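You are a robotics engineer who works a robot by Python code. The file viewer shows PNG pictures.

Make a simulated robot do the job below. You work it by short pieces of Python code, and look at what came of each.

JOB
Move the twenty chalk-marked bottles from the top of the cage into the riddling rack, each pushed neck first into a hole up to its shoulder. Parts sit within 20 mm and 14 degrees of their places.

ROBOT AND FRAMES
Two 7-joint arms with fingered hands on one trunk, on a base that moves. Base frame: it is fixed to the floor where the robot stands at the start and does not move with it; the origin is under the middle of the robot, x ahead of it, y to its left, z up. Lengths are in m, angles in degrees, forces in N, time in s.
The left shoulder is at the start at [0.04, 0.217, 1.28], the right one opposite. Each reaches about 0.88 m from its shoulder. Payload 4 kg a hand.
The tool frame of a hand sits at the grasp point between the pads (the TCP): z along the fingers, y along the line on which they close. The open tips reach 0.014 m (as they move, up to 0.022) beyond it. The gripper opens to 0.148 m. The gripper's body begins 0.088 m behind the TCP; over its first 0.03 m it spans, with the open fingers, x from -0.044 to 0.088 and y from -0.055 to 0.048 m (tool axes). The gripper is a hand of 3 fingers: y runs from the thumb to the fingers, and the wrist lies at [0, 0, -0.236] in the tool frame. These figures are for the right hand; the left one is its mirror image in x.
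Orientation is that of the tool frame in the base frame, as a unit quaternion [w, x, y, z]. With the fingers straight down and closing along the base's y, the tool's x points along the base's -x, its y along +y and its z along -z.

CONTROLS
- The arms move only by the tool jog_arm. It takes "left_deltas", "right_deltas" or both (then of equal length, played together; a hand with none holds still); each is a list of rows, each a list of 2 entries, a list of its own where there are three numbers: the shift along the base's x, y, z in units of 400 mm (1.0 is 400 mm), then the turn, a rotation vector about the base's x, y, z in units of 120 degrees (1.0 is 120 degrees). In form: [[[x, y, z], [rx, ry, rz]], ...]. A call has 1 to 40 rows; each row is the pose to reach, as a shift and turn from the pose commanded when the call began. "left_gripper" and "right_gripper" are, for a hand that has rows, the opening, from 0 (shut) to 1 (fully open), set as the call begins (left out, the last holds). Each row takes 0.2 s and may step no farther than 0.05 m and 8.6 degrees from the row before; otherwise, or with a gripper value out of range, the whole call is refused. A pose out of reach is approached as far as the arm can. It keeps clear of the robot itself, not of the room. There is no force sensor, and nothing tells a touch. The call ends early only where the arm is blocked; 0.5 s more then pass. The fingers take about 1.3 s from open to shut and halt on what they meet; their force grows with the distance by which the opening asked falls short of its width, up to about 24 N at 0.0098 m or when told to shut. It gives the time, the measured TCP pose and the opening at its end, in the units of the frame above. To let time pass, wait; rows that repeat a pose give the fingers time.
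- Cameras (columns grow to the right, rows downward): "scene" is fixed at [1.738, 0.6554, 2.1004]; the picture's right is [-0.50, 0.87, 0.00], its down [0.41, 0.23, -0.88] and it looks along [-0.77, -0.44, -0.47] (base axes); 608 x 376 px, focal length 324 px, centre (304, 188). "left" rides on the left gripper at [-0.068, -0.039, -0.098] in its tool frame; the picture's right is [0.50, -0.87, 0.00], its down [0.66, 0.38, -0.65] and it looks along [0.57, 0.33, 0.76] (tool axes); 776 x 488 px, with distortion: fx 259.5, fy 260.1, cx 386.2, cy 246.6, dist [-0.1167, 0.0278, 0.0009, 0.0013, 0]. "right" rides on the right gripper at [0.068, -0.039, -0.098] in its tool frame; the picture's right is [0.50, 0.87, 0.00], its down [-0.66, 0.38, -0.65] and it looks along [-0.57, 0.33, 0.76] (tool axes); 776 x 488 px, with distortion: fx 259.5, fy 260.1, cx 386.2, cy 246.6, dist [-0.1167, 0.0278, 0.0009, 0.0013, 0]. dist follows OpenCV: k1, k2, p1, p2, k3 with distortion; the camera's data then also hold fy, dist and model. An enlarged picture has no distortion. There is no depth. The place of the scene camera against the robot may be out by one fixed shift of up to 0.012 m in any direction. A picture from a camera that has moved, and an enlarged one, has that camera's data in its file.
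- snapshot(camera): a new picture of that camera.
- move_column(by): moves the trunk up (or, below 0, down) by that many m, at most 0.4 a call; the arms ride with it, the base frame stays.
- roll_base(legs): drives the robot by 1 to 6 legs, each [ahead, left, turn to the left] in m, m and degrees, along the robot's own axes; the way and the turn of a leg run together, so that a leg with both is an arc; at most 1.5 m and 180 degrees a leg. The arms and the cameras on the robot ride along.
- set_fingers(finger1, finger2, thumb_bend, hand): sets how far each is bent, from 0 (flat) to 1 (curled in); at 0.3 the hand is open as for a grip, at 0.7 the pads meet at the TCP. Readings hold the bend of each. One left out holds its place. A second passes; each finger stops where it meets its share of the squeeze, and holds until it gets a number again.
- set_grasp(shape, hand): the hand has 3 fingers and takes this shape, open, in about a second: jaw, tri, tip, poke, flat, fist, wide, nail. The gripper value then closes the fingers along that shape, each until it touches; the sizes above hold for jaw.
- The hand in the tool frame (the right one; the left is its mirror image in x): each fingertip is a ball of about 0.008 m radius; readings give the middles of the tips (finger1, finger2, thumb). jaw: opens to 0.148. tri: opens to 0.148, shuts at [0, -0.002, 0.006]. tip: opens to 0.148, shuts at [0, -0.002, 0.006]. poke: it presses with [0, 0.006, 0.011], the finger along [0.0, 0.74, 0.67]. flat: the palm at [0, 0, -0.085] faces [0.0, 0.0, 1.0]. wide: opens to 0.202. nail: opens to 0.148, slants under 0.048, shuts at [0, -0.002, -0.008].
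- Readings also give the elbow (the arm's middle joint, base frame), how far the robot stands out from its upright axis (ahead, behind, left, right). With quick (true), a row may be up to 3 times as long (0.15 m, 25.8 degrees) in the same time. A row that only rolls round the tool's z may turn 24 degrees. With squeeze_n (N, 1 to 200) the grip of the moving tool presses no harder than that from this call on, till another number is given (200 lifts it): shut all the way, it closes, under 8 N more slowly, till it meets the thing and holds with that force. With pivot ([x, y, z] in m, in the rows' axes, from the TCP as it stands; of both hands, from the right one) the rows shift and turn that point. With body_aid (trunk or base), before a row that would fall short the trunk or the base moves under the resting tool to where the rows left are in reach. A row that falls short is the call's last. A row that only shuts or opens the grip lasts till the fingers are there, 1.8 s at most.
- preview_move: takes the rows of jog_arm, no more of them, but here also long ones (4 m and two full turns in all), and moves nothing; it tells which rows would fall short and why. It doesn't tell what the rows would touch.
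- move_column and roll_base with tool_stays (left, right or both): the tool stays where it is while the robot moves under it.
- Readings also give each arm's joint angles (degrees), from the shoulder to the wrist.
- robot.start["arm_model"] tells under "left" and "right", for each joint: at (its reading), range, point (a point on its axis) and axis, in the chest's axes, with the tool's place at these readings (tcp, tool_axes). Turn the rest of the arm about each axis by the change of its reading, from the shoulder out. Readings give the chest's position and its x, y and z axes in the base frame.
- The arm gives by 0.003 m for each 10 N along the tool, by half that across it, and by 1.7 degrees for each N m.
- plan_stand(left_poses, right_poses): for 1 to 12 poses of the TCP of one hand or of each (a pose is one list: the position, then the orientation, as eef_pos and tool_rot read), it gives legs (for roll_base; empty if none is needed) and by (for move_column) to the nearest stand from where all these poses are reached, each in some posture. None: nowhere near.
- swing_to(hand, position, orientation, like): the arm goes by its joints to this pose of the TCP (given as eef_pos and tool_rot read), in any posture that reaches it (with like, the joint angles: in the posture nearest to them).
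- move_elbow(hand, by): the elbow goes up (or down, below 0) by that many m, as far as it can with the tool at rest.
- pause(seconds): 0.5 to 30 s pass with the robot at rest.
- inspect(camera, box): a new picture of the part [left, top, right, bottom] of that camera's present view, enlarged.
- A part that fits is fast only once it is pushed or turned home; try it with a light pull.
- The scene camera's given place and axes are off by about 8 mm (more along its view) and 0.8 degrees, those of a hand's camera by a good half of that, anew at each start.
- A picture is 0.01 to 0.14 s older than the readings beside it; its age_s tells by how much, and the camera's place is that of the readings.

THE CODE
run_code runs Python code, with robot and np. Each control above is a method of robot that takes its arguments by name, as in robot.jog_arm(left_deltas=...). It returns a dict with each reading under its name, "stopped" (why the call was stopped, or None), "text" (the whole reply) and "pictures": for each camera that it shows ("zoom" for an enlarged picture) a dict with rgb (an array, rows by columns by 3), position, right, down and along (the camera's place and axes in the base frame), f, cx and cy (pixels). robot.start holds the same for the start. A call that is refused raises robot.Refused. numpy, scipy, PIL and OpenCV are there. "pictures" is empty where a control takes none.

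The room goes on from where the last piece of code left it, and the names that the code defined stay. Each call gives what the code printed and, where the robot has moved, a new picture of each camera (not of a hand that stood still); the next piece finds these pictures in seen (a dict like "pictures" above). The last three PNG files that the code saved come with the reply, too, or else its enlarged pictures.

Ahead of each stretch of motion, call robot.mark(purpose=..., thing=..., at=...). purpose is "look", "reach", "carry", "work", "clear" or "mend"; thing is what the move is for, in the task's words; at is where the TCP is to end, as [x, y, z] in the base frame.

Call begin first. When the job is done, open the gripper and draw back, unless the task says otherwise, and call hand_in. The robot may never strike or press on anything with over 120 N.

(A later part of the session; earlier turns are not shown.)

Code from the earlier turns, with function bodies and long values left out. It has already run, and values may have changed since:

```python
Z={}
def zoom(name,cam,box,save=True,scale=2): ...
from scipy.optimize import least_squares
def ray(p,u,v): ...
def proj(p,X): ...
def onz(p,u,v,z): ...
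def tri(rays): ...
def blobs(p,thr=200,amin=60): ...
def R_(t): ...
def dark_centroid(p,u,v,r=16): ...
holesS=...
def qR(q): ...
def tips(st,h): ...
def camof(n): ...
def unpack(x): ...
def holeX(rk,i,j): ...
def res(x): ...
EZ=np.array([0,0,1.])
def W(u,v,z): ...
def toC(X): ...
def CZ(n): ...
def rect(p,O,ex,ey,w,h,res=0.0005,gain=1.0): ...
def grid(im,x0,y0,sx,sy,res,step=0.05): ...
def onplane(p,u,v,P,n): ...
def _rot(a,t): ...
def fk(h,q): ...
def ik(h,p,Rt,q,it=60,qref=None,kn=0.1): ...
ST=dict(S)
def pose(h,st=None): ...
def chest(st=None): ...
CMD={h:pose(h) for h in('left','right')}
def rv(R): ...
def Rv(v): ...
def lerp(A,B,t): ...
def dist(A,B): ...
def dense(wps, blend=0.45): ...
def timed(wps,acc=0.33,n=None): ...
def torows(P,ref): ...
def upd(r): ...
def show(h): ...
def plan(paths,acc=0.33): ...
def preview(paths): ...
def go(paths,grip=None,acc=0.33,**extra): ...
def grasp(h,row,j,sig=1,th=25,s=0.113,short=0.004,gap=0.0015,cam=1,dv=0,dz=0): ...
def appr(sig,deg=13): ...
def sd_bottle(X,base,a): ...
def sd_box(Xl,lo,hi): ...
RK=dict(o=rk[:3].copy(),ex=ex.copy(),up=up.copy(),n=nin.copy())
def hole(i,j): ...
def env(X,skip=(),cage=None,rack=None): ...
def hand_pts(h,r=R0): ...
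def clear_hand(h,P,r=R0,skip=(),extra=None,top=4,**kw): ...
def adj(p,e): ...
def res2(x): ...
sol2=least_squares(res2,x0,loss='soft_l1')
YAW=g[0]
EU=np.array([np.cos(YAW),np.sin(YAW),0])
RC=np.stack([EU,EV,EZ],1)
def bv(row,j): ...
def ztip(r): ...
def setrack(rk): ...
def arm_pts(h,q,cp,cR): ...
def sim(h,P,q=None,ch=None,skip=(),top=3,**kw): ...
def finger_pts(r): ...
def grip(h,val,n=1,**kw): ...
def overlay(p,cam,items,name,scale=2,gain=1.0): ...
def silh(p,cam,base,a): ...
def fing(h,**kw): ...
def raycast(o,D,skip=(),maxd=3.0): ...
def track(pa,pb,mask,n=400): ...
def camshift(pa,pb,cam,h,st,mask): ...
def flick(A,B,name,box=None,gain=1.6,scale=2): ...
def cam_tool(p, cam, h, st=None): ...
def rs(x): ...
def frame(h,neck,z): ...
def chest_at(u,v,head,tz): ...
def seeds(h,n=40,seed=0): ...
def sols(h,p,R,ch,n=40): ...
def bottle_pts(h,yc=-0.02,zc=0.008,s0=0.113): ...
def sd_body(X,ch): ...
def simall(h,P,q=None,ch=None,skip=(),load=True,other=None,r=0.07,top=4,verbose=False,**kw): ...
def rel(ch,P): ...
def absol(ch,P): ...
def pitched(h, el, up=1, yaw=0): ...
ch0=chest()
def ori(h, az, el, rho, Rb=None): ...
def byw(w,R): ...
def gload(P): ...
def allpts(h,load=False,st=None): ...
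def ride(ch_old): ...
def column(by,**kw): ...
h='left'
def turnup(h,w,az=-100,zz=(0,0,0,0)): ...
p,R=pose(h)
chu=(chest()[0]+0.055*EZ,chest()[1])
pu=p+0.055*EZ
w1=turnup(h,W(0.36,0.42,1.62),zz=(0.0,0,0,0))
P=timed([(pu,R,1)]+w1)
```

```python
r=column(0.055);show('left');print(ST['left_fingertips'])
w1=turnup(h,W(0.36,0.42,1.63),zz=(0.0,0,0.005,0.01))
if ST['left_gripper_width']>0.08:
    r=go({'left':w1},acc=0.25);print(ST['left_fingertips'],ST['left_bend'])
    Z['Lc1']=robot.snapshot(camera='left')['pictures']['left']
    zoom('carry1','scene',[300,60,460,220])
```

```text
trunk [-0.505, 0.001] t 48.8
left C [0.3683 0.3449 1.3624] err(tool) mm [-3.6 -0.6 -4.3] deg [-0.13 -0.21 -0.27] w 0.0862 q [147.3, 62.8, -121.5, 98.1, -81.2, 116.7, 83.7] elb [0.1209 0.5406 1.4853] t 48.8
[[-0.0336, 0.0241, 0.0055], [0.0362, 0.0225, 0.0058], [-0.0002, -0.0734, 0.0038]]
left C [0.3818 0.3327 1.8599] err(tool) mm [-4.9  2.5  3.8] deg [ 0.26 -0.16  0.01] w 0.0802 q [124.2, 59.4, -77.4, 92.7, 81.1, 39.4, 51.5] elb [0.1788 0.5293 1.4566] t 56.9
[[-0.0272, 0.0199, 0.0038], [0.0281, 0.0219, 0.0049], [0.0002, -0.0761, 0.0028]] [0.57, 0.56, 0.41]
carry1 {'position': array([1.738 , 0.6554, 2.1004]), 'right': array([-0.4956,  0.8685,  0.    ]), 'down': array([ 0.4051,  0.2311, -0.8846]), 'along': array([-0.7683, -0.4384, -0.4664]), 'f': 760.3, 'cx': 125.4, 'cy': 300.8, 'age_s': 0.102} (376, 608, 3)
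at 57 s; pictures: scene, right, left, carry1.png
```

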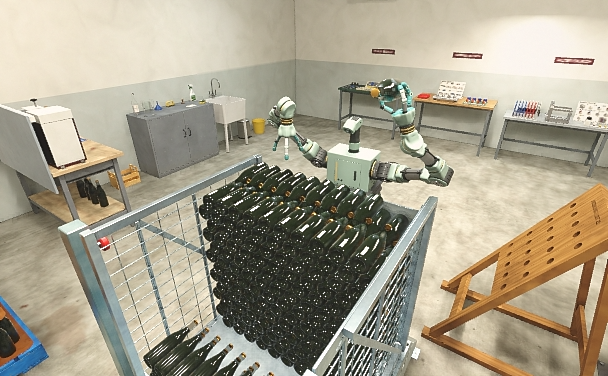

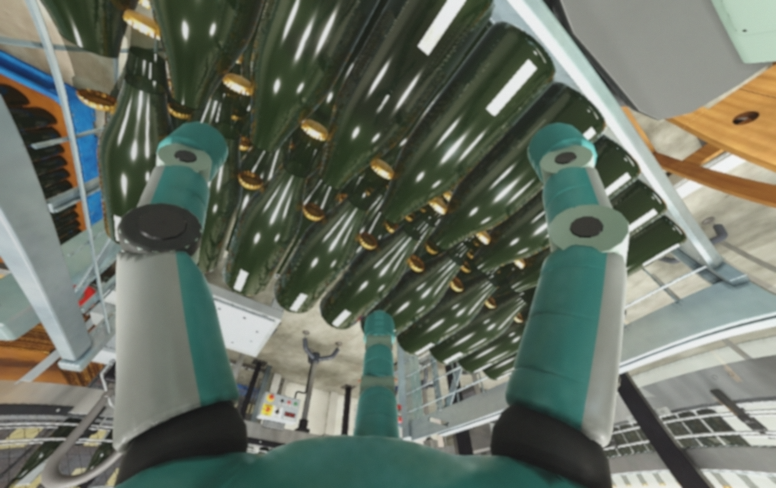

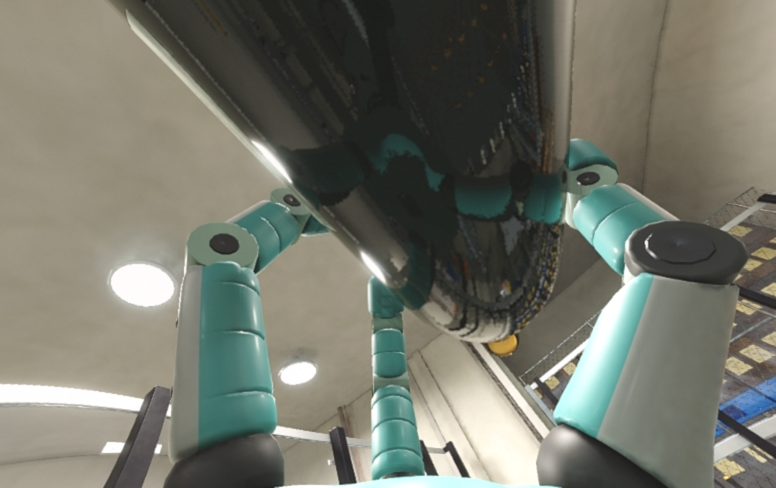

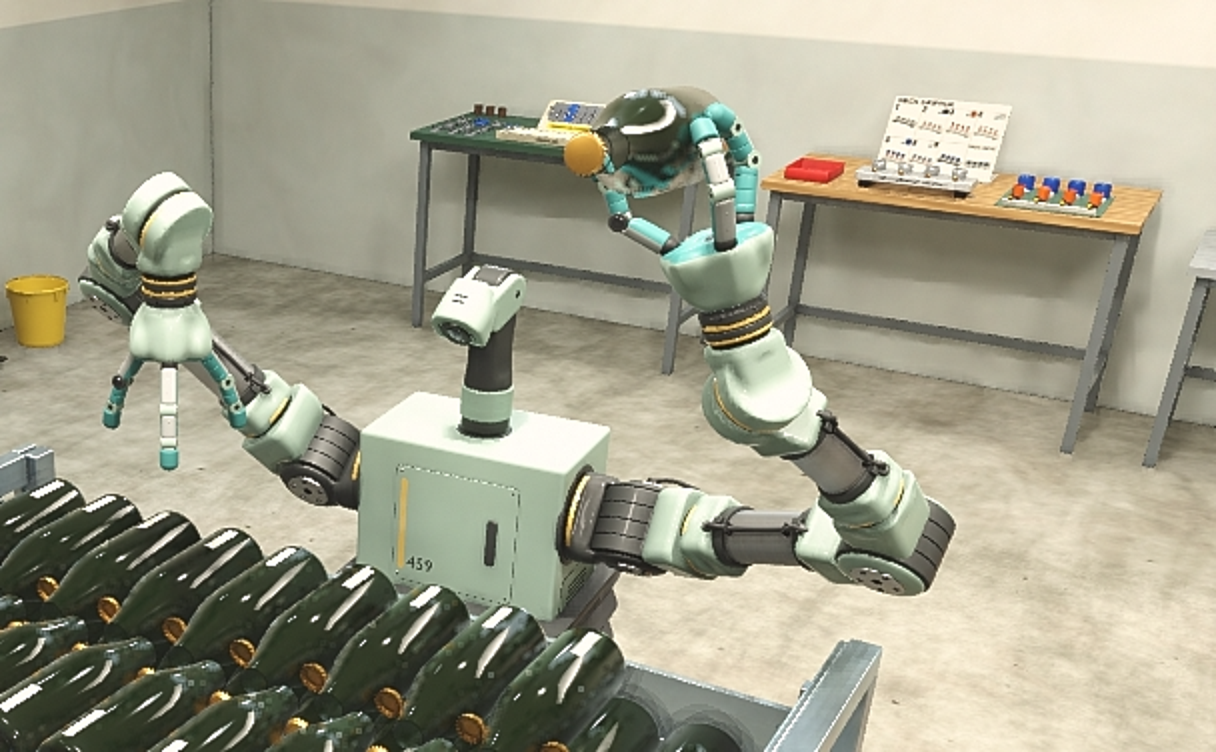

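```python
def capdet(p,guess,rad=45):
    im=p['rgb'].astype(float);r,g_,b=im[...,0],im[...,1],im[...,2]
    m=(r>70)&(r>1.15*g_)&(b<0.42*r)&(g_>0.5*r)
    yy,xx=np.mgrid[:m.shape[0],:m.shape[1]];m&=np.hypot(xx-guess[0],yy-guess[1])<rad
    return m
ct=cam_tool(Z['Lc1'],'L','left')
zoom('Lc1z','left',[430,290,560,380])
def fitb(ct,pts,cap=None,x0=(-0.024,0.006,0,0),sx=1,sc=0.203):
    def rs(x):
        a=np.array([sx,x[2],x[3]]);a/=np.linalg.norm(a);c0=np.array([0,x[0],x[1]]);r=[]
        for u,v in pts:
            o,d=ray(ct,u,v);n=np.cross(d,a);n/=np.linalg.norm(n);r.append((abs((o-c0)@n)-0.0436)*1000)
        if cap is not None: r+=list((proj(ct,c0+a*sc)[0]-np.array(cap))*0.7)
        return r
    s=least_squares(rs,x0,x_scale=0.001);print('yc,zc',s.x[:2],'tilt y,z deg',np.degrees(s.x[2:]),np.round(s.fun,2));return s.x
xb=fitb(ct,[(150,52),(200,103),(255,160),(350,252),(574,10),(571,80),(569,130)],(503,341))
p,R=pose('left');a=np.array([1,xb[2],xb[3]]);a/=np.linalg.norm(a)
overlay(Z['Lc1'],'L',[(silh(Z['Lc1'],'L',p+R@(np.array([0,xb[0],xb[1]])-a*0.115),R@a),(255,0,0))],'o1',gain=1.3)
```

```text
Lc1z {'position': array([0.3286, 0.3048, 1.7595]), 'right': array([ 0.5063, -0.7852, -0.3563]), 'down': array([ 0.6015,  0.6177, -0.5066]), 'along': array([0.6179, 0.0421, 0.7851]), 'f': 1263.2, 'cx': -175.7, 'cy': -212.1, 'age_s': 0.025} (487, 776, 3)
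yc,zc [-0.0246  0.0048] tilt y,z deg [ 2.7776 10.1561] [-0.08  0.02  0.26 -0.23  0.04  0.03 -0.08  0.02 -0.04]
at 57 s; pictures: Lc1z.png, o1.png
```

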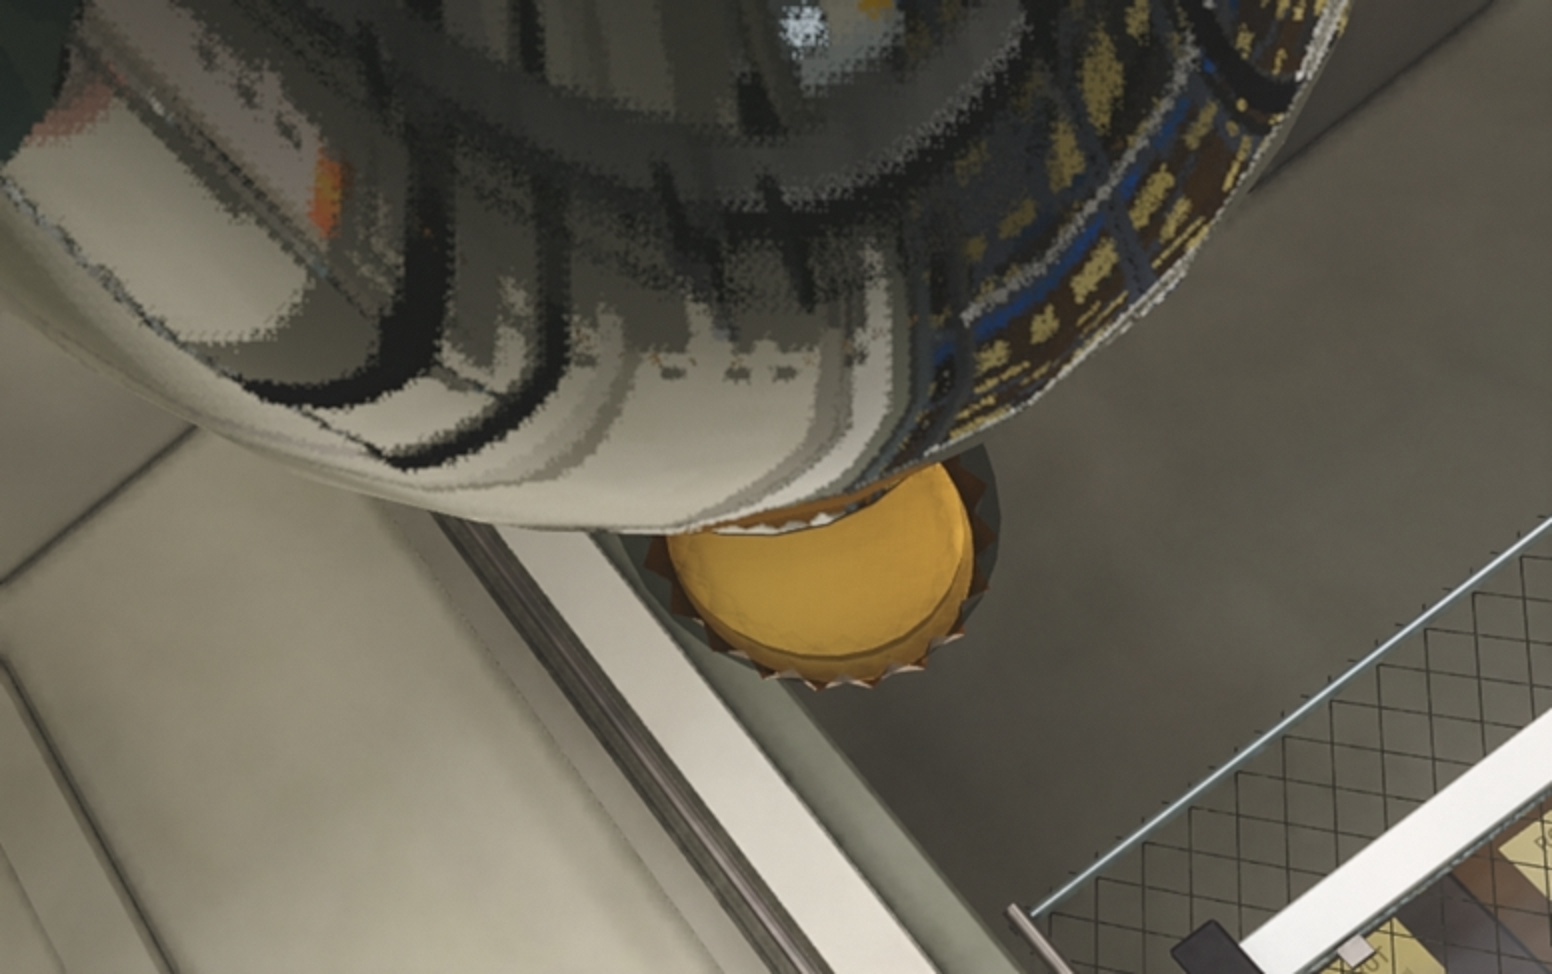

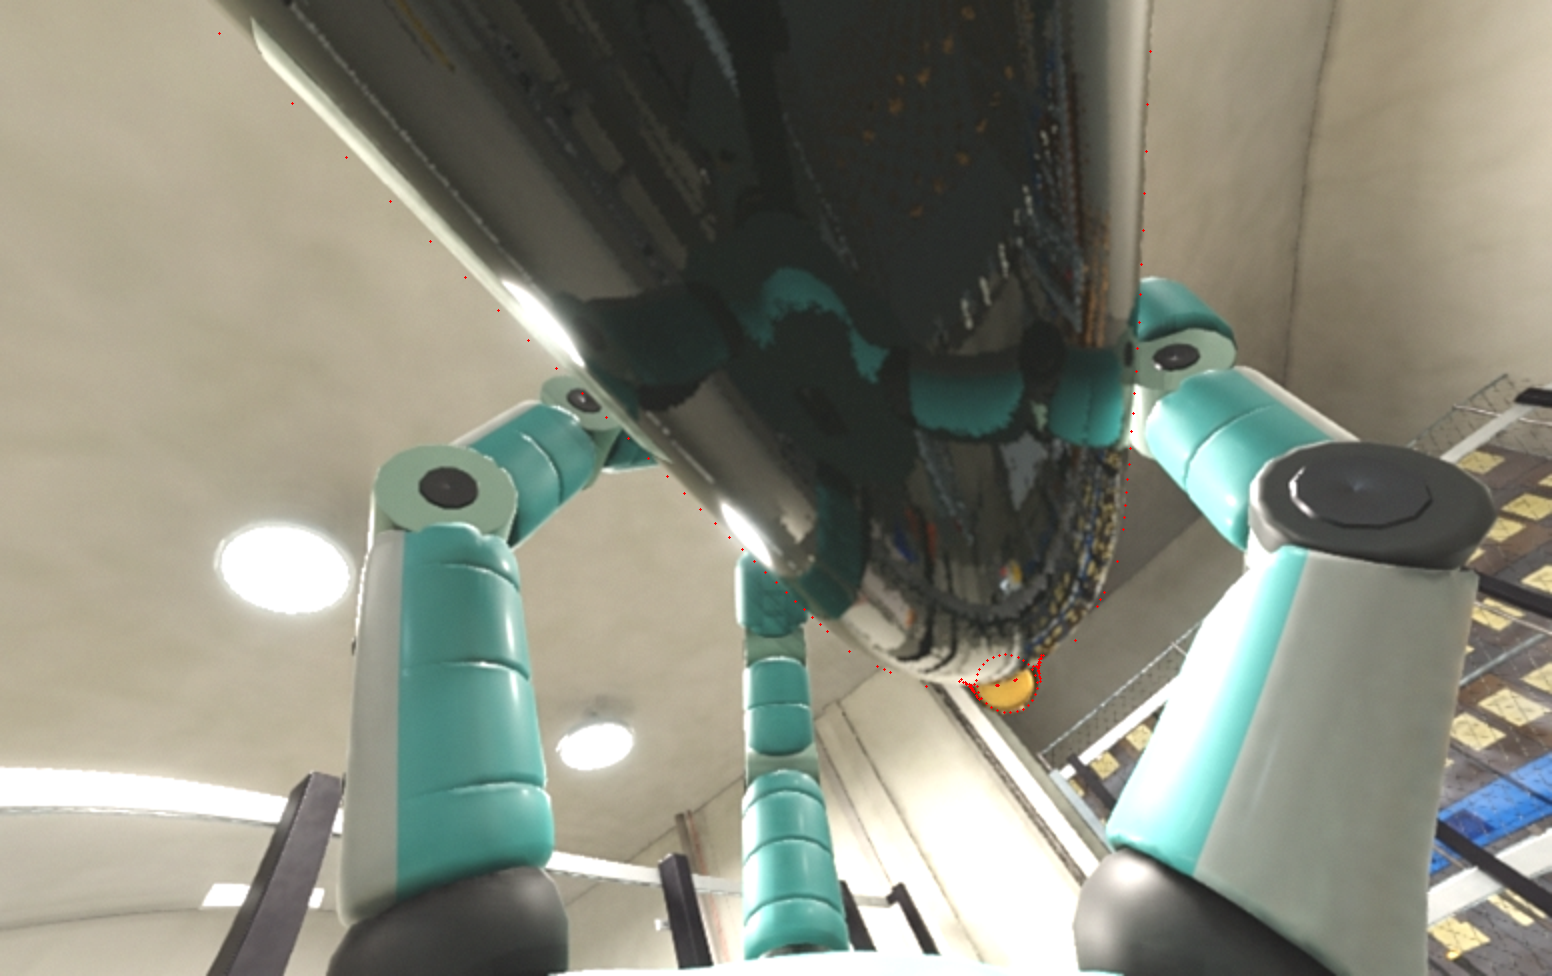

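```python
def basepose():
    cp,cR=chest();hd=np.arctan2(cR[1,0],cR[0,0]);return toC(cp-cR@[0.003,0,0])[:2],np.degrees(hd-YAW)
def roll(legs,**kw):
    c=chest();r=upd(robot.roll_base(legs=[list(map(float,l)) for l in legs],**kw));ride(c)
    print('base',basepose(),ST['robot x, y, heading'],'out',ST['stands out'],'t',ST['clock']);return r
r=roll([[-0.449,0.03,0]]);print(r['text'][:150]);print(ST['left_fingertips'],ST['left_bend'])
Z['Lc2']=robot.snapshot(camera='left')['pictures']['left']
zoom('Rfloor','right',[0,0,776,488])
zoom('robot1','scene',[300,60,480,240])
```

```text
base (array([-0.4479, -0.0011]), np.float64(4.037332217959663)) [-0.4503, 0.0282, 0.2] out [0.474, 0.276, 0.589, 0.483] t 60.5
clock: 60.5
left_eef_pos: [-0.044, 0.3358, 1.8592]
left_tool_rot: [0.981, 0.187, 0.04, 0.012]
left_gripper_width: 0.0807
left_shape: jaw
left_bend: [0
[[-0.0284, 0.0193, 0.0035], [0.0279, 0.0219, 0.0039], [-0.0012, -0.076, 0.0016]] [0.56, 0.56, 0.41]
Rfloor {'position': array([-0.124 , -0.2388,  1.5865]), 'right': array([-0.5033,  0.864 ,  0.0013]), 'down': array([0.657 , 0.3818, 0.65  ]), 'along': array([ 0.5612,  0.328 , -0.7599]), 'f': 231.4, 'cx': 388.8, 'cy': 247.5, 'age_s': 0.033} (487, 776, 3)
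robot1 {'position': array([1.738 , 0.6554, 2.1004]), 'right': array([-0.4956,  0.8685,  0.    ]), 'down': array([ 0.4051,  0.2311, -0.8846]), 'along': array([-0.7683, -0.4384, -0.4664]), 'f': 675.8, 'cx': 124.4, 'cy': 267.4, 'age_s': 0.067} (376, 608, 3)
at 60 s; pictures: scene, right, left, Rfloor.png, robot1.png
```

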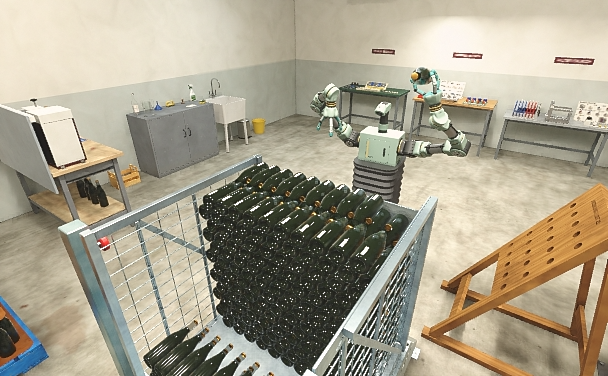

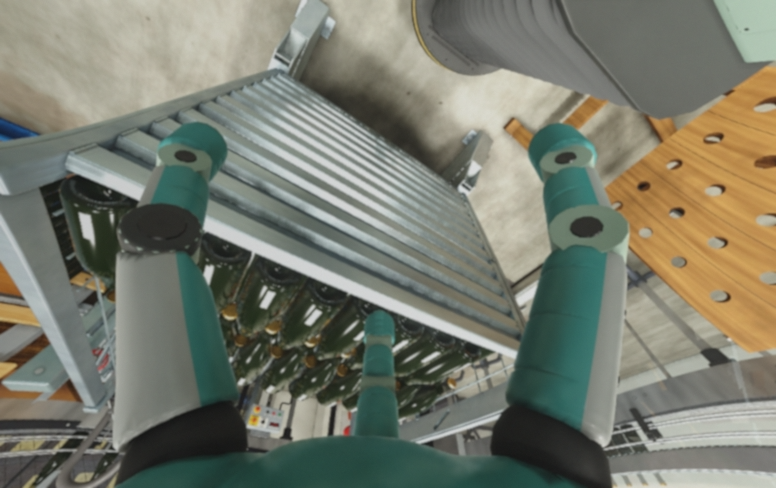

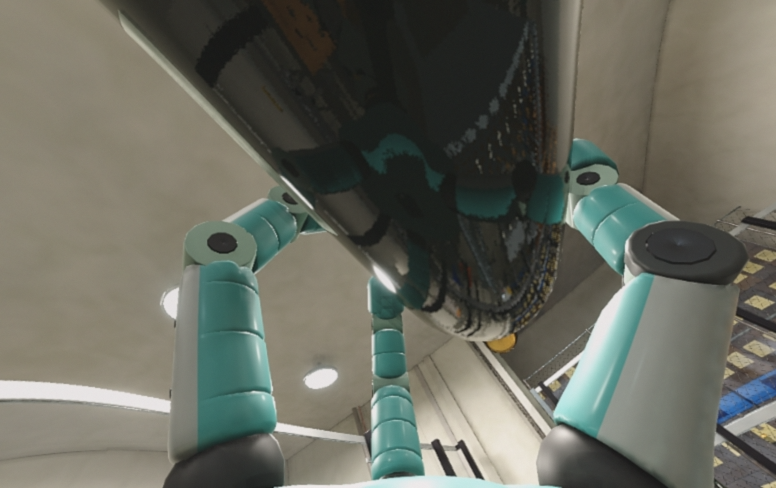

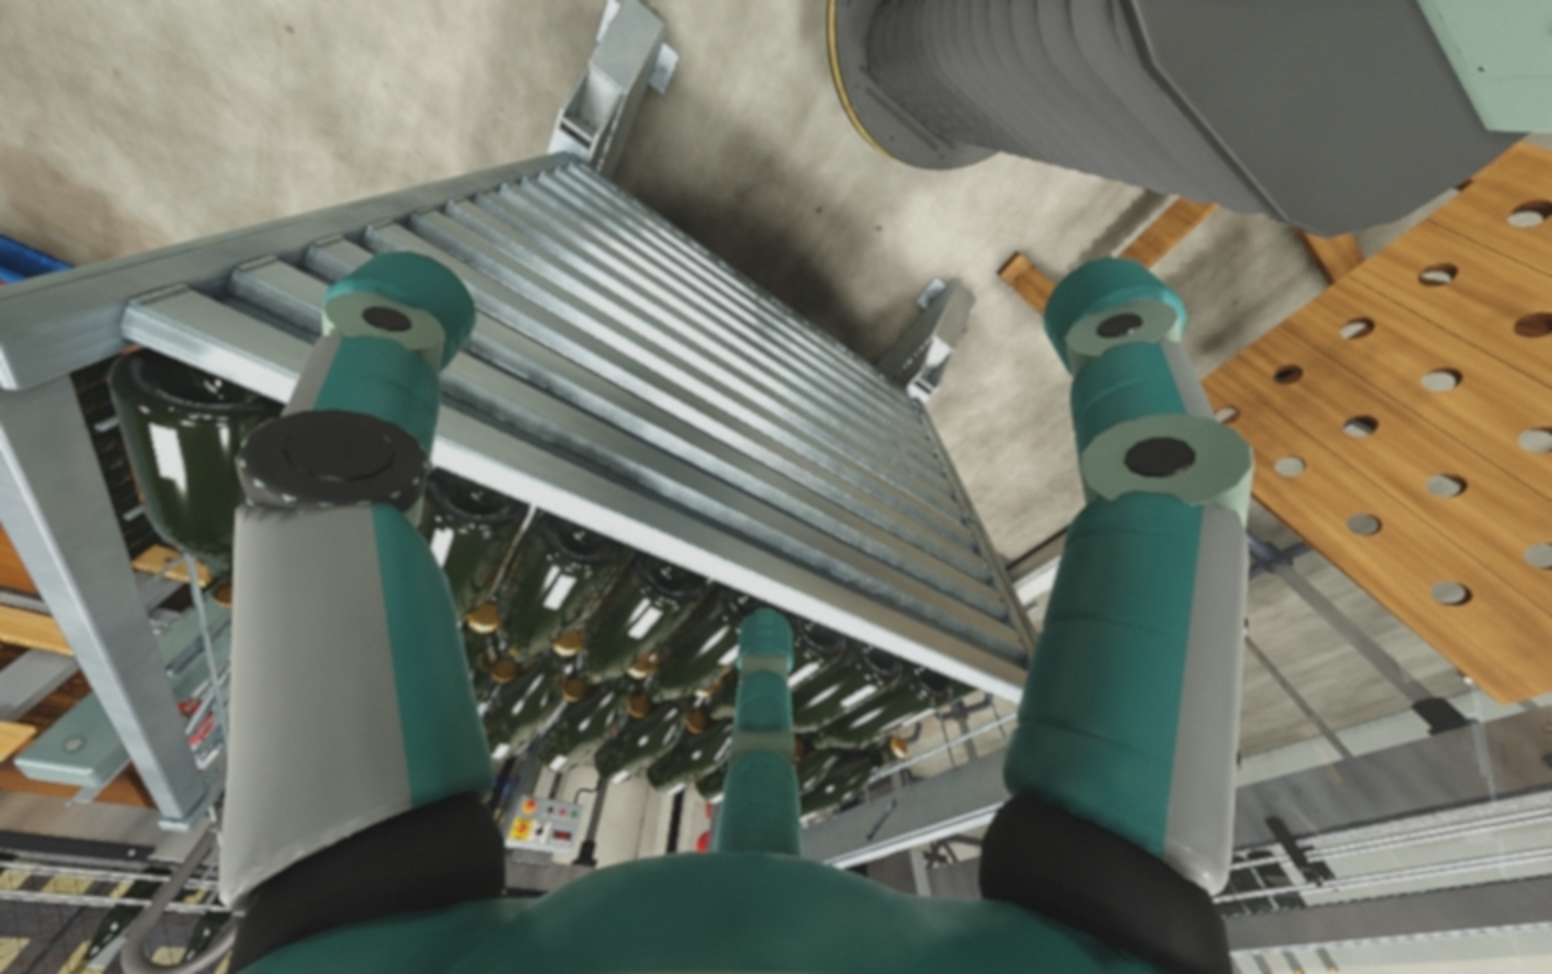

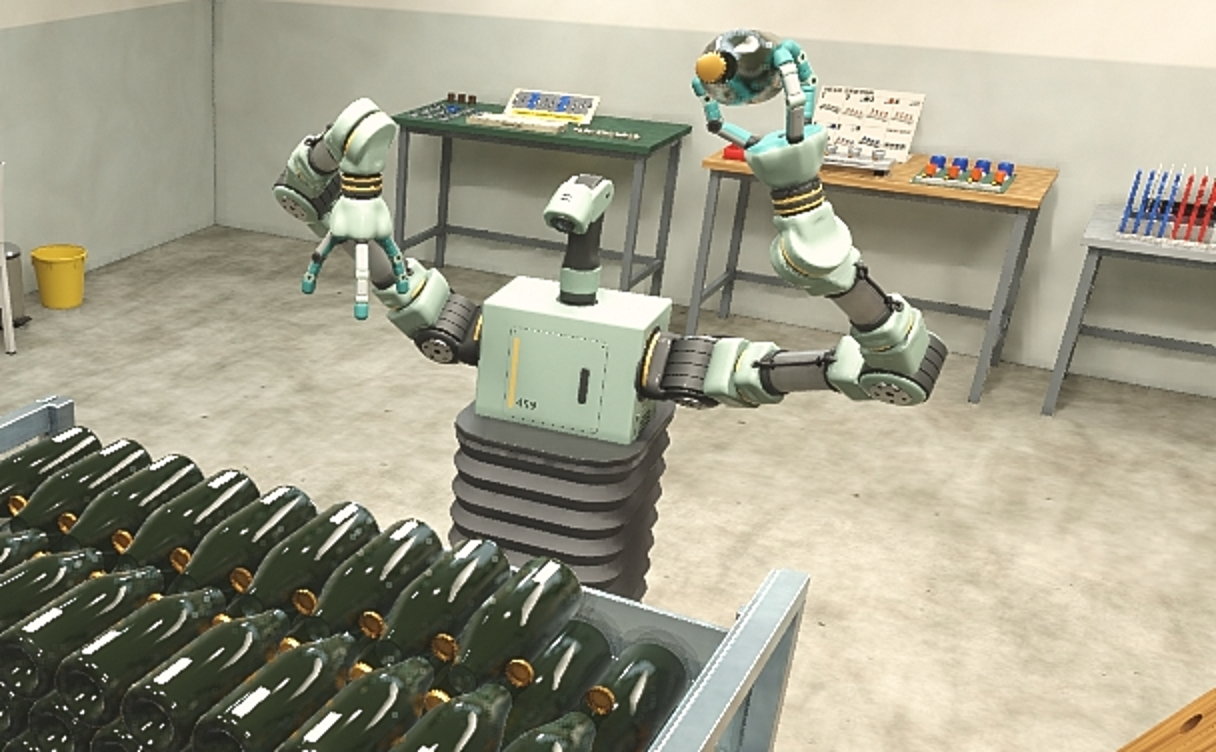

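```python
c=CZ('Rfloor');bc=basepose()[0]
for z in(0.1,0.15,0.2,0.25):
    print(z,'base r',[round(float(np.linalg.norm(toC(onz(c,u/2,v/2,z))[:2]-bc)),3) for u,v in[(829,20),(838,90),(870,140),(905,163),(945,169),(985,158)]])
for z in(0.0,0.1,0.15):
    print(z,'outR',[toC(onz(c,u/2,v/2,z))[:2] for u,v in[(632,0),(662,22),(640,80),(615,170),(590,60),(678,55)]],'\n   outL',[toC(onz(c,u/2,v/2,z))[:2] for u,v in[(950,280),(972,296),(930,300),(880,365),(935,280)]])
print('cage bottom',[toC(onplane(c,u/2,v/2,W(0.22,0,0),EU)) for u,v in[(580,162),(915,395),(555,152)]])
print('rack foot',[toC(onz(c,u/2,v/2,0.05)) for u,v in[(998,272),(1020,251)]])
print('gate top',[toC(onz(c,u/2,v/2,1.26))[:2] for u,v in[(122,335),(133,305),(440,470),(440,440),(1020,700),(1022,685)]])
cs=CZ('robot1')
for z in(1.12,1.14,1.16,1.18):
    print(z,'colR',[toC(onz(c,u/2,v/2,z))[:2]-bc for u,v in[(1130,0),(1148,55),(1285,218),(1335,235),(1400,220)]],'\n   scene',[toC(onz(cs,u/2,v/2,z))[:2]-bc for u,v in[(458,420),(480,438),(600,462),(640,455),(672,410)]])
```

```text
0.1 base r [0.265, 0.268, 0.268, 0.278, 0.294, 0.309]
0.15 base r [0.269, 0.273, 0.27, 0.276, 0.286, 0.296]
0.2 base r [0.273, 0.277, 0.273, 0.274, 0.279, 0.284]
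0.25 base r [0.278, 0.282, 0.276, 0.273, 0.273, 0.272]
0.0 outR [array([-0.0646, -0.6129]), array([-0.0712, -0.5392]), array([ 0.0555, -0.5406]), array([ 0.2711, -0.5221]), array([ 0.0912, -0.6583]), array([-0.041 , -0.4817])] 
   outL [array([-0.0607,  0.4798]), array([-0.0675,  0.578 ]), array([0.0198, 0.4728]), array([0.2838, 0.4924]), array([-0.0333,  0.4397])]
0.1 outR [array([-0.0675, -0.5893]), array([-0.0737, -0.5203]), array([ 0.045 , -0.5216]), array([ 0.247 , -0.5043]), array([ 0.0785, -0.6319]), array([-0.0453, -0.4664])] 
   outL [array([-0.0638,  0.4344]), array([-0.0702,  0.5264]), array([0.0116, 0.4278]), array([0.2589, 0.4462]), array([-0.0381,  0.3968])]
0.15 outR [array([-0.069 , -0.5775]), array([-0.0749, -0.5108]), array([ 0.0398, -0.5121]), array([ 0.235 , -0.4953]), array([ 0.0721, -0.6187]), array([-0.0475, -0.4588])] 
   outL [array([-0.0654,  0.4116]), array([-0.0716,  0.5006]), array([0.0075, 0.4053]), array([0.2465, 0.423 ]), array([-0.0406,  0.3753])]
cage bottom [array([ 0.22  , -0.5311,  0.335 ]), array([0.22  , 0.5075, 0.3053]), array([ 0.22  , -0.5685,  0.3831])]
rack foot [array([-0.1623,  0.5622,  0.05  ]), array([-0.2382,  0.5685,  0.05  ])]
gate top [array([ 0.2555, -0.5482]), array([ 0.2236, -0.5381]), array([ 0.2609, -0.3425]), array([ 0.2266, -0.348 ]), array([0.2485, 0.4486]), array([0.2179, 0.4121])]
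1.12 colR [array([ 0.1566, -0.0648]), array([ 0.1642, -0.027 ]), array([0.1509, 0.1759]), array([0.131 , 0.2284]), array([0.094 , 0.2616])] 
   scene [array([-0.0544, -0.2279]), array([ 0.0012, -0.1561]), array([-0.0187,  0.0658]), array([-0.0875,  0.1137]), array([-0.3292,  0.0911])]
1.14 colR [array([ 0.1644, -0.0723]), array([ 0.1716, -0.0361]), array([0.1589, 0.158 ]), array([0.1399, 0.2083]), array([0.1045, 0.2401])] 
   scene [array([-0.0097, -0.2075]), array([ 0.0448, -0.1372]), array([0.0253, 0.0802]), array([-0.0422,  0.1272]), array([-0.2788,  0.105 ])]
1.16 colR [array([ 0.1723, -0.0798]), array([ 0.1791, -0.0453]), array([0.167 , 0.1401]), array([0.1488, 0.1881]), array([0.115 , 0.2185])] 
   scene [array([ 0.035 , -0.1871]), array([ 0.0883, -0.1182]), array([0.0693, 0.0946]), array([0.0032, 0.1406]), array([-0.2285,  0.1188])]
1.18 colR [array([ 0.1801, -0.0873]), array([ 0.1866, -0.0544]), array([0.175 , 0.1222]), array([0.1577, 0.168 ]), array([0.1255, 0.1969])] 
   scene [array([ 0.0797, -0.1667]), array([ 0.1319, -0.0993]), array([0.1132, 0.109 ]), array([0.0486, 0.154 ]), array([-0.1782,  0.1327])]
at 60 s; pictures: none, as the robot has not moved
```

```python
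def leg_to(frm,to):
    (u0,v0,h0),(u1,v1,h1)=frm,to;th=np.radians(h1-h0);a=np.radians(h0)
    d=np.array([np.cos(a)*(u1-u0)+np.sin(a)*(v1-v0),-np.sin(a)*(u1-u0)+np.cos(a)*(v1-v0)])
    if abs(th)>1e-4:
        c,s=np.cos(-th/2),np.sin(-th/2);d=np.array([c*d[0]-s*d[1],s*d[0]+c*d[1]])*(th/2)/np.sin(th/2)
    return [d[0],d[1],h1-h0]
def here(): b=basepose();return (b[0][0],b[0][1],b[1])
lg=leg_to(here(),(-0.5,0.22,90));print(lg)
r=roll([lg]);print(ST['left_fingertips'],ST['left_bend'])
```

```text
[np.float64(0.13885502043064954), np.float64(0.20783528791683226), np.float64(85.96266778204034)]
base (array([-0.5058,  0.2198]), np.float64(91.28048059799032)) [-0.4877, 0.2514, 87.5] out [0.473, 0.276, 0.591, 0.482] t 65.2
[[-0.0288, 0.019, 0.0041], [0.0279, 0.0219, 0.0039], [-0.0001, -0.0757, 0.003]] [0.56, 0.56, 0.41]
at 65 s; pictures: scene, right, left
```

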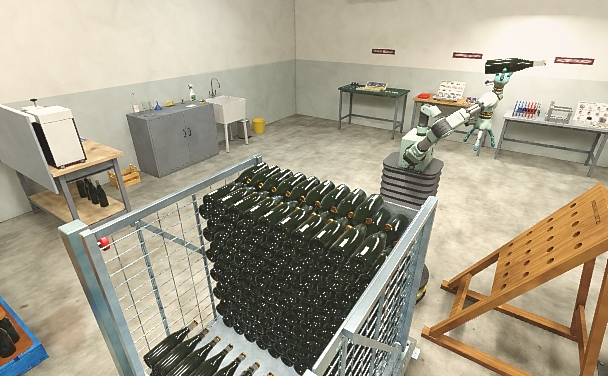

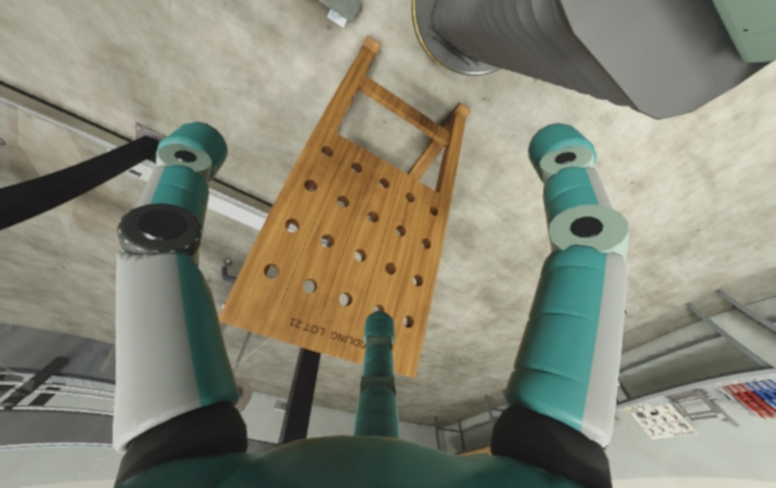

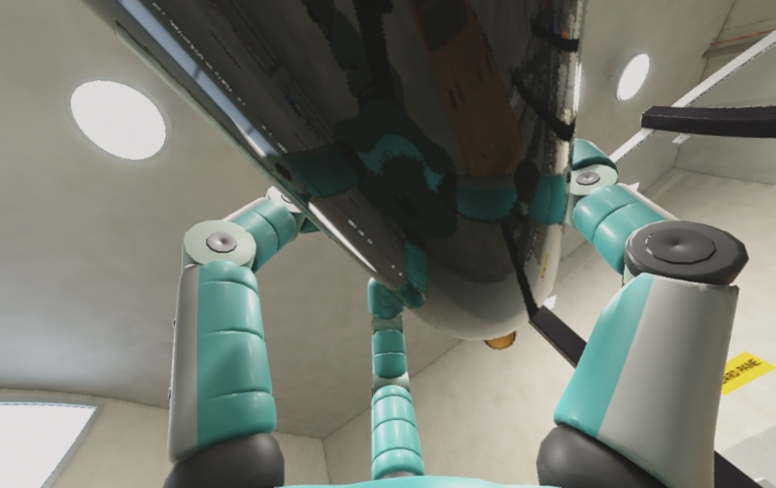

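```python
zoom('side1','scene',[470,45,560,101])
zoom('Rrack','right',[220,110,480,350])
c=CZ('side1');p,R=pose('left')
print('tcp',2*proj(c,p),'tips',2*proj(c,tips(ST,'left')))
c=CZ('Rrack')
for i in range(4): print(np.round([2*proj(c,hole(i,j))[0] for j in range(5)]).tolist())
```

```text
side1 {'position': array([1.738 , 0.6554, 2.1004]), 'right': array([-0.4956,  0.8685,  0.    ]), 'down': array([ 0.4051,  0.2311, -0.8846]), 'along': array([-0.7683, -0.4384, -0.4664]), 'f': 2172.2, 'cx': -1112.7, 'cy': 960.1, 'age_s': 0.097} (376, 608, 3)
Rrack {'position': array([-0.2076,  0.5612,  1.5861]), 'right': array([-0.8871, -0.4616,  0.0006]), 'down': array([-0.3497,  0.6729,  0.6518]), 'along': array([-0.3013,  0.578 , -0.7584]), 'f': 489.4, 'cx': 465.8, 'cy': 279.4, 'age_s': 0.03} (487, 776, 3)
tcp [[495.2971 253.4323]] tips [[436.4497 217.3184]
 [572.7759 230.9954]
 [469.9444 327.3762]]
[[1110.0, 420.0], [1020.0, 369.0], [922.0, 314.0], [816.0, 254.0], [700.0, 189.0]]
[[1082.0, 544.0], [985.0, 496.0], [880.0, 443.0], [764.0, 385.0], [638.0, 322.0]]
[[1050.0, 684.0], [946.0, 638.0], [831.0, 589.0], [706.0, 535.0], [567.0, 474.0]]
[[1014.0, 841.0], [901.0, 801.0], [776.0, 756.0], [638.0, 706.0], [484.0, 651.0]]
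at 65 s; pictures: side1.png, Rrack.png
```

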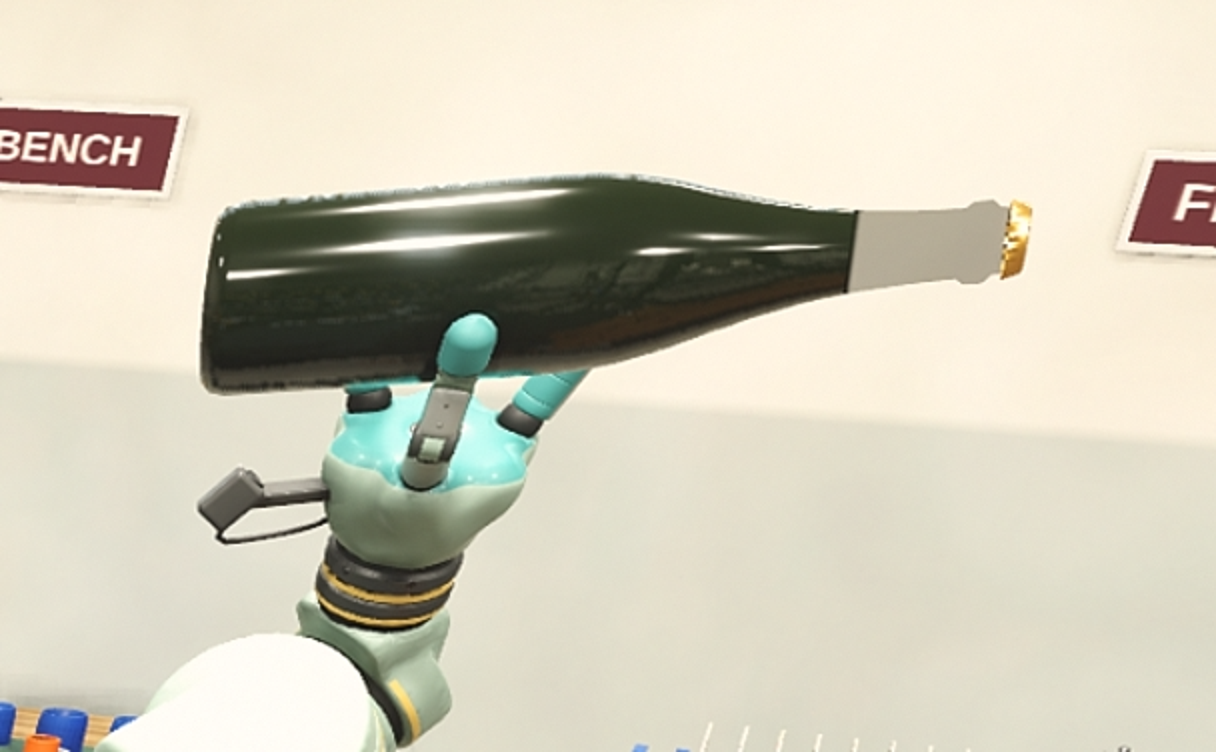

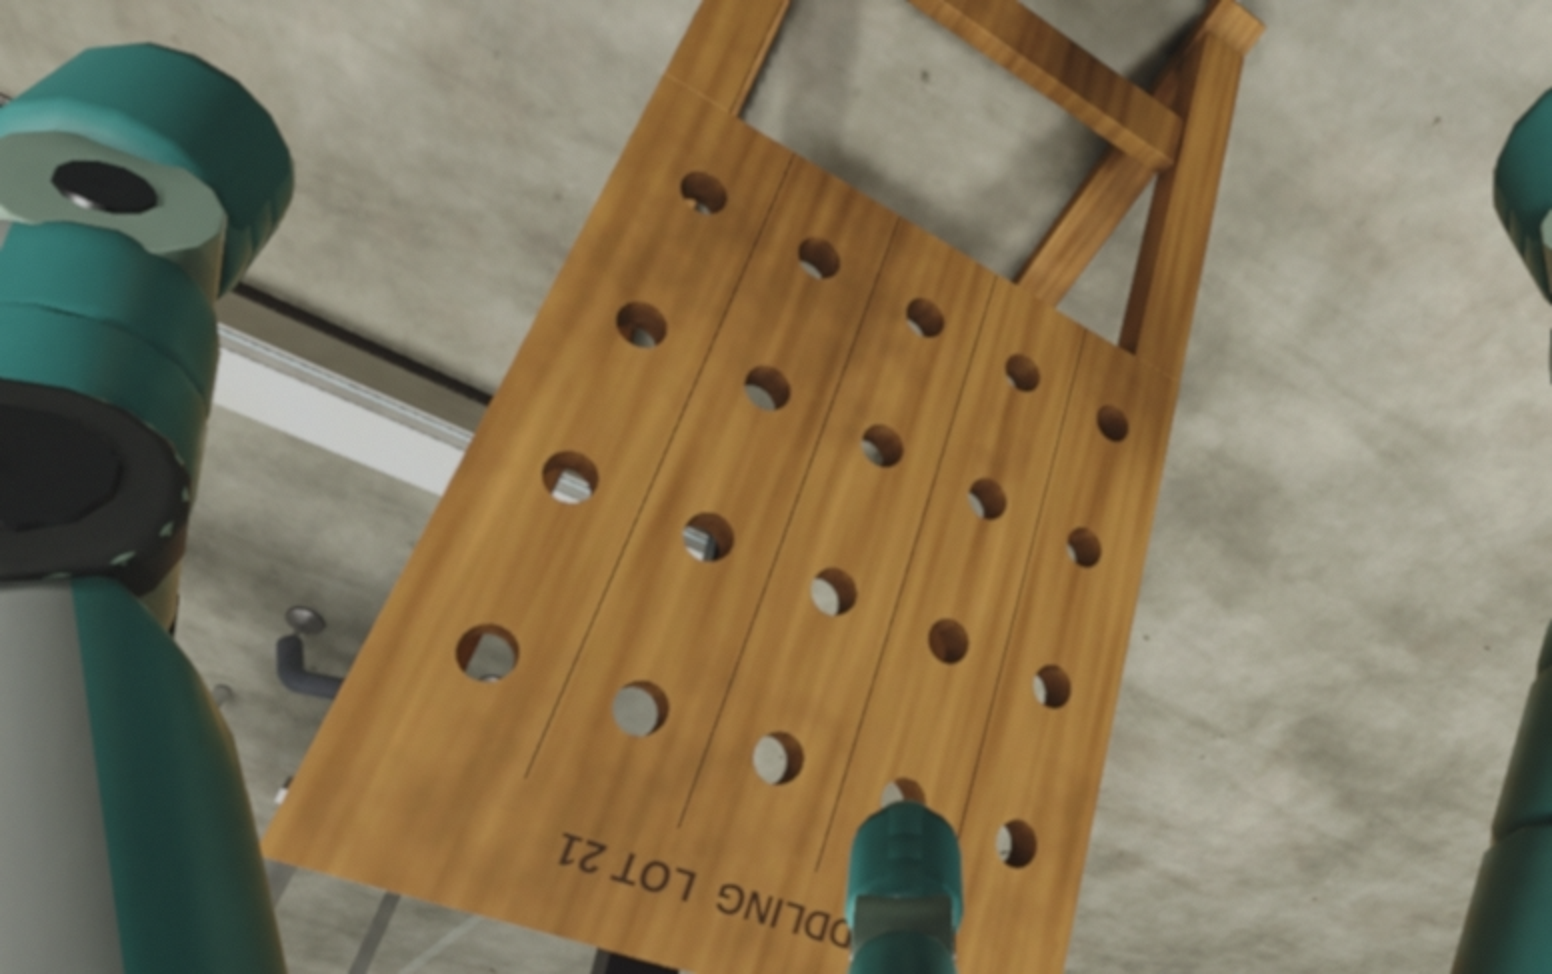

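```python
xb=fitb(cam_tool(seen['left'],'L','left'),[(135,52),(188,103),(245,160),(343,252),(585,10),(577,80),(572,130)],(500,334))
p,R=pose('left');a=np.array([1,xb[2],xb[3]]);a/=np.linalg.norm(a);aw=R@a;c0=p+R@np.array([0,xb[0],xb[1]])
c=CZ('side1')
def onaxis(u,v):
    o,d=ray(c,u/2,v/2);n=np.cross(aw,d);n/=np.linalg.norm(n);A_=np.stack([aw,-d,n],1);t=np.linalg.solve(A_,o-c0);return t[0],t[2]
for top,bot in[((232,207),(215,392)),((400,190),(400,382)),((560,176),(575,370)),((620,174),(625,360)),((680,182),(680,343)),((740,196),(740,319)),((800,208),(800,301)),((856,211),(850,292)),((960,209),(955,279)),((985,200),(978,284)),((1012,201),(1003,279)),((1032,207),(1024,273))]:
    a1,a2=onaxis(*top),onaxis(*bot);print('x %.4f r %.4f off %.4f'%((a1[0]+a2[0])/2,abs(a1[1]-a2[1])/2,(a1[1]+a2[1])/2))
print('thumb',onaxis(470,338),(tips(ST,'left')[2]-c0)@aw)
HOBS=[('rackA',i,j,*np.array(holesS[i][j])/2,0.5) for i in range(4) for j in range(5)]
rr=[[(1113,423),(1022,372),(925,318),(819,258),(703,192)],[(1084,547),(987,499),(882,446),(767,388),(641,325)],[(1051,686),(949,641),(833,591),(708,537),(570,477)],[(1017,843),None,(778,758),(640,708),(487,653)]]
extraH=[('Rrack',i,j,rr[i][j][0]/2,rr[i][j][1]/2) for i in range(4) for j in range(5) if rr[i][j]]
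def res3(x):
    E,rk,g,M=unpack(x[:-3]);r=list(res2(x));C={}
    for n,i,j,u,v in extraH:
        if n not in C: C[n]=adj(Z[n],E[camof(n)])
        r+=list((proj(C[n],holeX(rk,i,j))[0]-[u,v])/0.7)
    return np.array(r)
sol3=least_squares(res3,sol2.x,loss='soft_l1');E,rk,g,M=unpack(sol3.x[:-3]);setrack(rk)
print(sol3.cost,np.abs(sol3.fun[-38:]).max())
for k in E: print(k,E[k][:3],np.degrees(E[k][3:]))
print('rack',rk,np.degrees(rk[3:5]),toC(rk[:3]));print(np.degrees(g[0]),g,sol3.x[-3:],toC(M[:10]).mean(0),toC(M[10:]).mean(0))
```

```text
yc,zc [-0.0259  0.0047] tilt y,z deg [ 3.052 12.431] [-0.38 -0.23  0.22  0.51  0.25 -0.   -0.28 -0.15  0.14]
x -0.1078 r 0.0415 off -0.0040
x -0.0353 r 0.0425 off -0.0039
x 0.0311 r 0.0425 off -0.0037
x 0.0523 r 0.0403 off -0.0029
x 0.0742 r 0.0346 off -0.0028
x 0.0969 r 0.0263 off -0.0025
x 0.1193 r 0.0198 off -0.0031
x 0.1390 r 0.0170 off -0.0035
x 0.1769 r 0.0146 off -0.0037
x 0.1855 r 0.0174 off -0.0036
x 0.1948 r 0.0161 off -0.0036
x 0.2022 r 0.0136 off -0.0042
thumb (np.float64(-0.004649109271488087), np.float64(-0.02892478140958049)) -0.003041486710257219
37.272485866471754 0.8830864335149208
S [-0.0007 -0.0002  0.0064] [ 0.5524 -0.3124 -0.1602]
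L [-0.0062 -0.0029  0.007 ] [-0.1149 -0.1046 -0.2573]
R [ 0.0074 -0.0003  0.0028] [-0.0591  0.3251 -0.1165]
rack [-0.4351  0.9859  0.6371 -0.0679  1.0463  0.1255  0.16  ] [-3.8916 59.9482] [-0.5007  0.9542  0.6371]
-3.9033918263255662 [-0.0681  0.0537  1.3111] [-0.0697  1.2674  0.0434] [ 0.2996 -0.0692  1.3112] [ 0.7252 -0.0224  1.3111]
at 65 s; pictures: none, as the robot has not moved
```

```python
PROF_S=np.array([0,0.006,0.15,0.166,0.188,0.211,0.233,0.253,0.29,0.30,0.317]);PROF_R=np.array([0.039,0.0433,0.0433,0.0408,0.035,0.0266,0.02,0.0172,0.015,0.0176,0.016])
SIN=0.223;BL=0.317
def inhand(h,xb,s0=0.114):
    sx=1 if h=='left' else -1;a=np.array([sx,xb[2],xb[3]]);a/=np.linalg.norm(a)
    return np.array([0,xb[0],xb[1]])-a*s0,a   # base point, axis in the tool frame
def ins_pose(h,hb,i,j,s,sag=0,psi=0,off=(0,0)):
    # tool pose that puts the bottle's axis point at length s on the hole's mouth; sag lowers the base; psi swings the wrist outward
    b,a=hb;sg=np.radians(sag);n=RK['n']*np.cos(sg)+RK['up']*np.sin(sg);u_=RK['up']*np.cos(sg)-RK['n']*np.sin(sg)
    ps=np.radians(psi)*(1 if h=='left' else -1);zz=u_*np.cos(ps)+RK['ex']*np.sin(ps)
    zt=np.array([0,0,1.])-a*a[2];zt/=np.linalg.norm(zt)
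    R=np.stack([n,np.cross(zz,n),zz],1)@np.stack([a,np.cross(zt,a),zt],1).T
    return hole(i,j)+RK['ex']*off[0]+RK['up']*off[1]-R@(b+a*s),R
h='left';hb=inhand(h,xb)
r=roll([leg_to(here(),(-0.50,0.37,90))])
r=column(-0.325)
pre=ins_pose(h,hb,3,2,BL+0.035,sag=2);fin=ins_pose(h,hb,3,2,SIN,sag=5)
p,R=pose(h)
w=[(pre[0]-0.05*RK['n'],pre[1],0.8),(*pre,0.6)]
P=timed([(p,R,1)]+w);print(gload(P));q1=simall(h,P,other=allpts('right'));simall(h,timed([(*pre,1),(*fin,0.3)]),q1,skip=('board',))
print(clear_hand(h,[fin],r=0.082))
preview({h:w+[(*fin,0.3)]})
```

```text
base (array([-0.4997,  0.3723]), np.float64(89.97774853178295)) [-0.473, 0.3982, 86.2] out [0.477, 0.276, 0.59, 0.483] t 67.4
trunk [-0.18, 0.325] t 72.0
thumb load 0.36 finger load 0.03
{'deg': [82, 17, -84, 99, 93, 97, -23], 'err': 0.0, 'margin': (23.9, 4, 8), 'dq': 12, 'n': 17, 'elb': [-0.8, 0.76, 0.96], 'clear': [('bot-board', (0.03, 16, 7)), ('hand-body', (0.112, 12, 33)), ('bot-arm', (0.137, 0, 2)), ('hand-other', (0.156, 14, 34))]}
{'deg': [80, 7, -93, 60, 87, 91, 11], 'err': 0.0, 'margin': (30.0, 2, 9), 'dq': 5, 'n': 10, 'elb': [-0.73, 0.77, 0.95], 'clear': [('bot-arm', (0.137, 0, 2)), ('hand-body', (0.166, 0, 33)), ('bot-body', (0.273, 0, 0)), ('hand-railL', (0.702, 0, 33))]}
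[('board', (0.026, 0, 0)), ('railL', (0.7518, 0, 33)), ('gate', (0.7996, 0, 33)), ('stack', (0.8212, 0, 33))]
26 rows; every row is in reach
left fingertips at the last pose, as now bent (base frame): [[-0.474, 1.111, 1.113], [-0.471, 1.157, 1.079], [-0.376, 1.123, 1.097]]
at 72 s; pictures: scene, right, left
```

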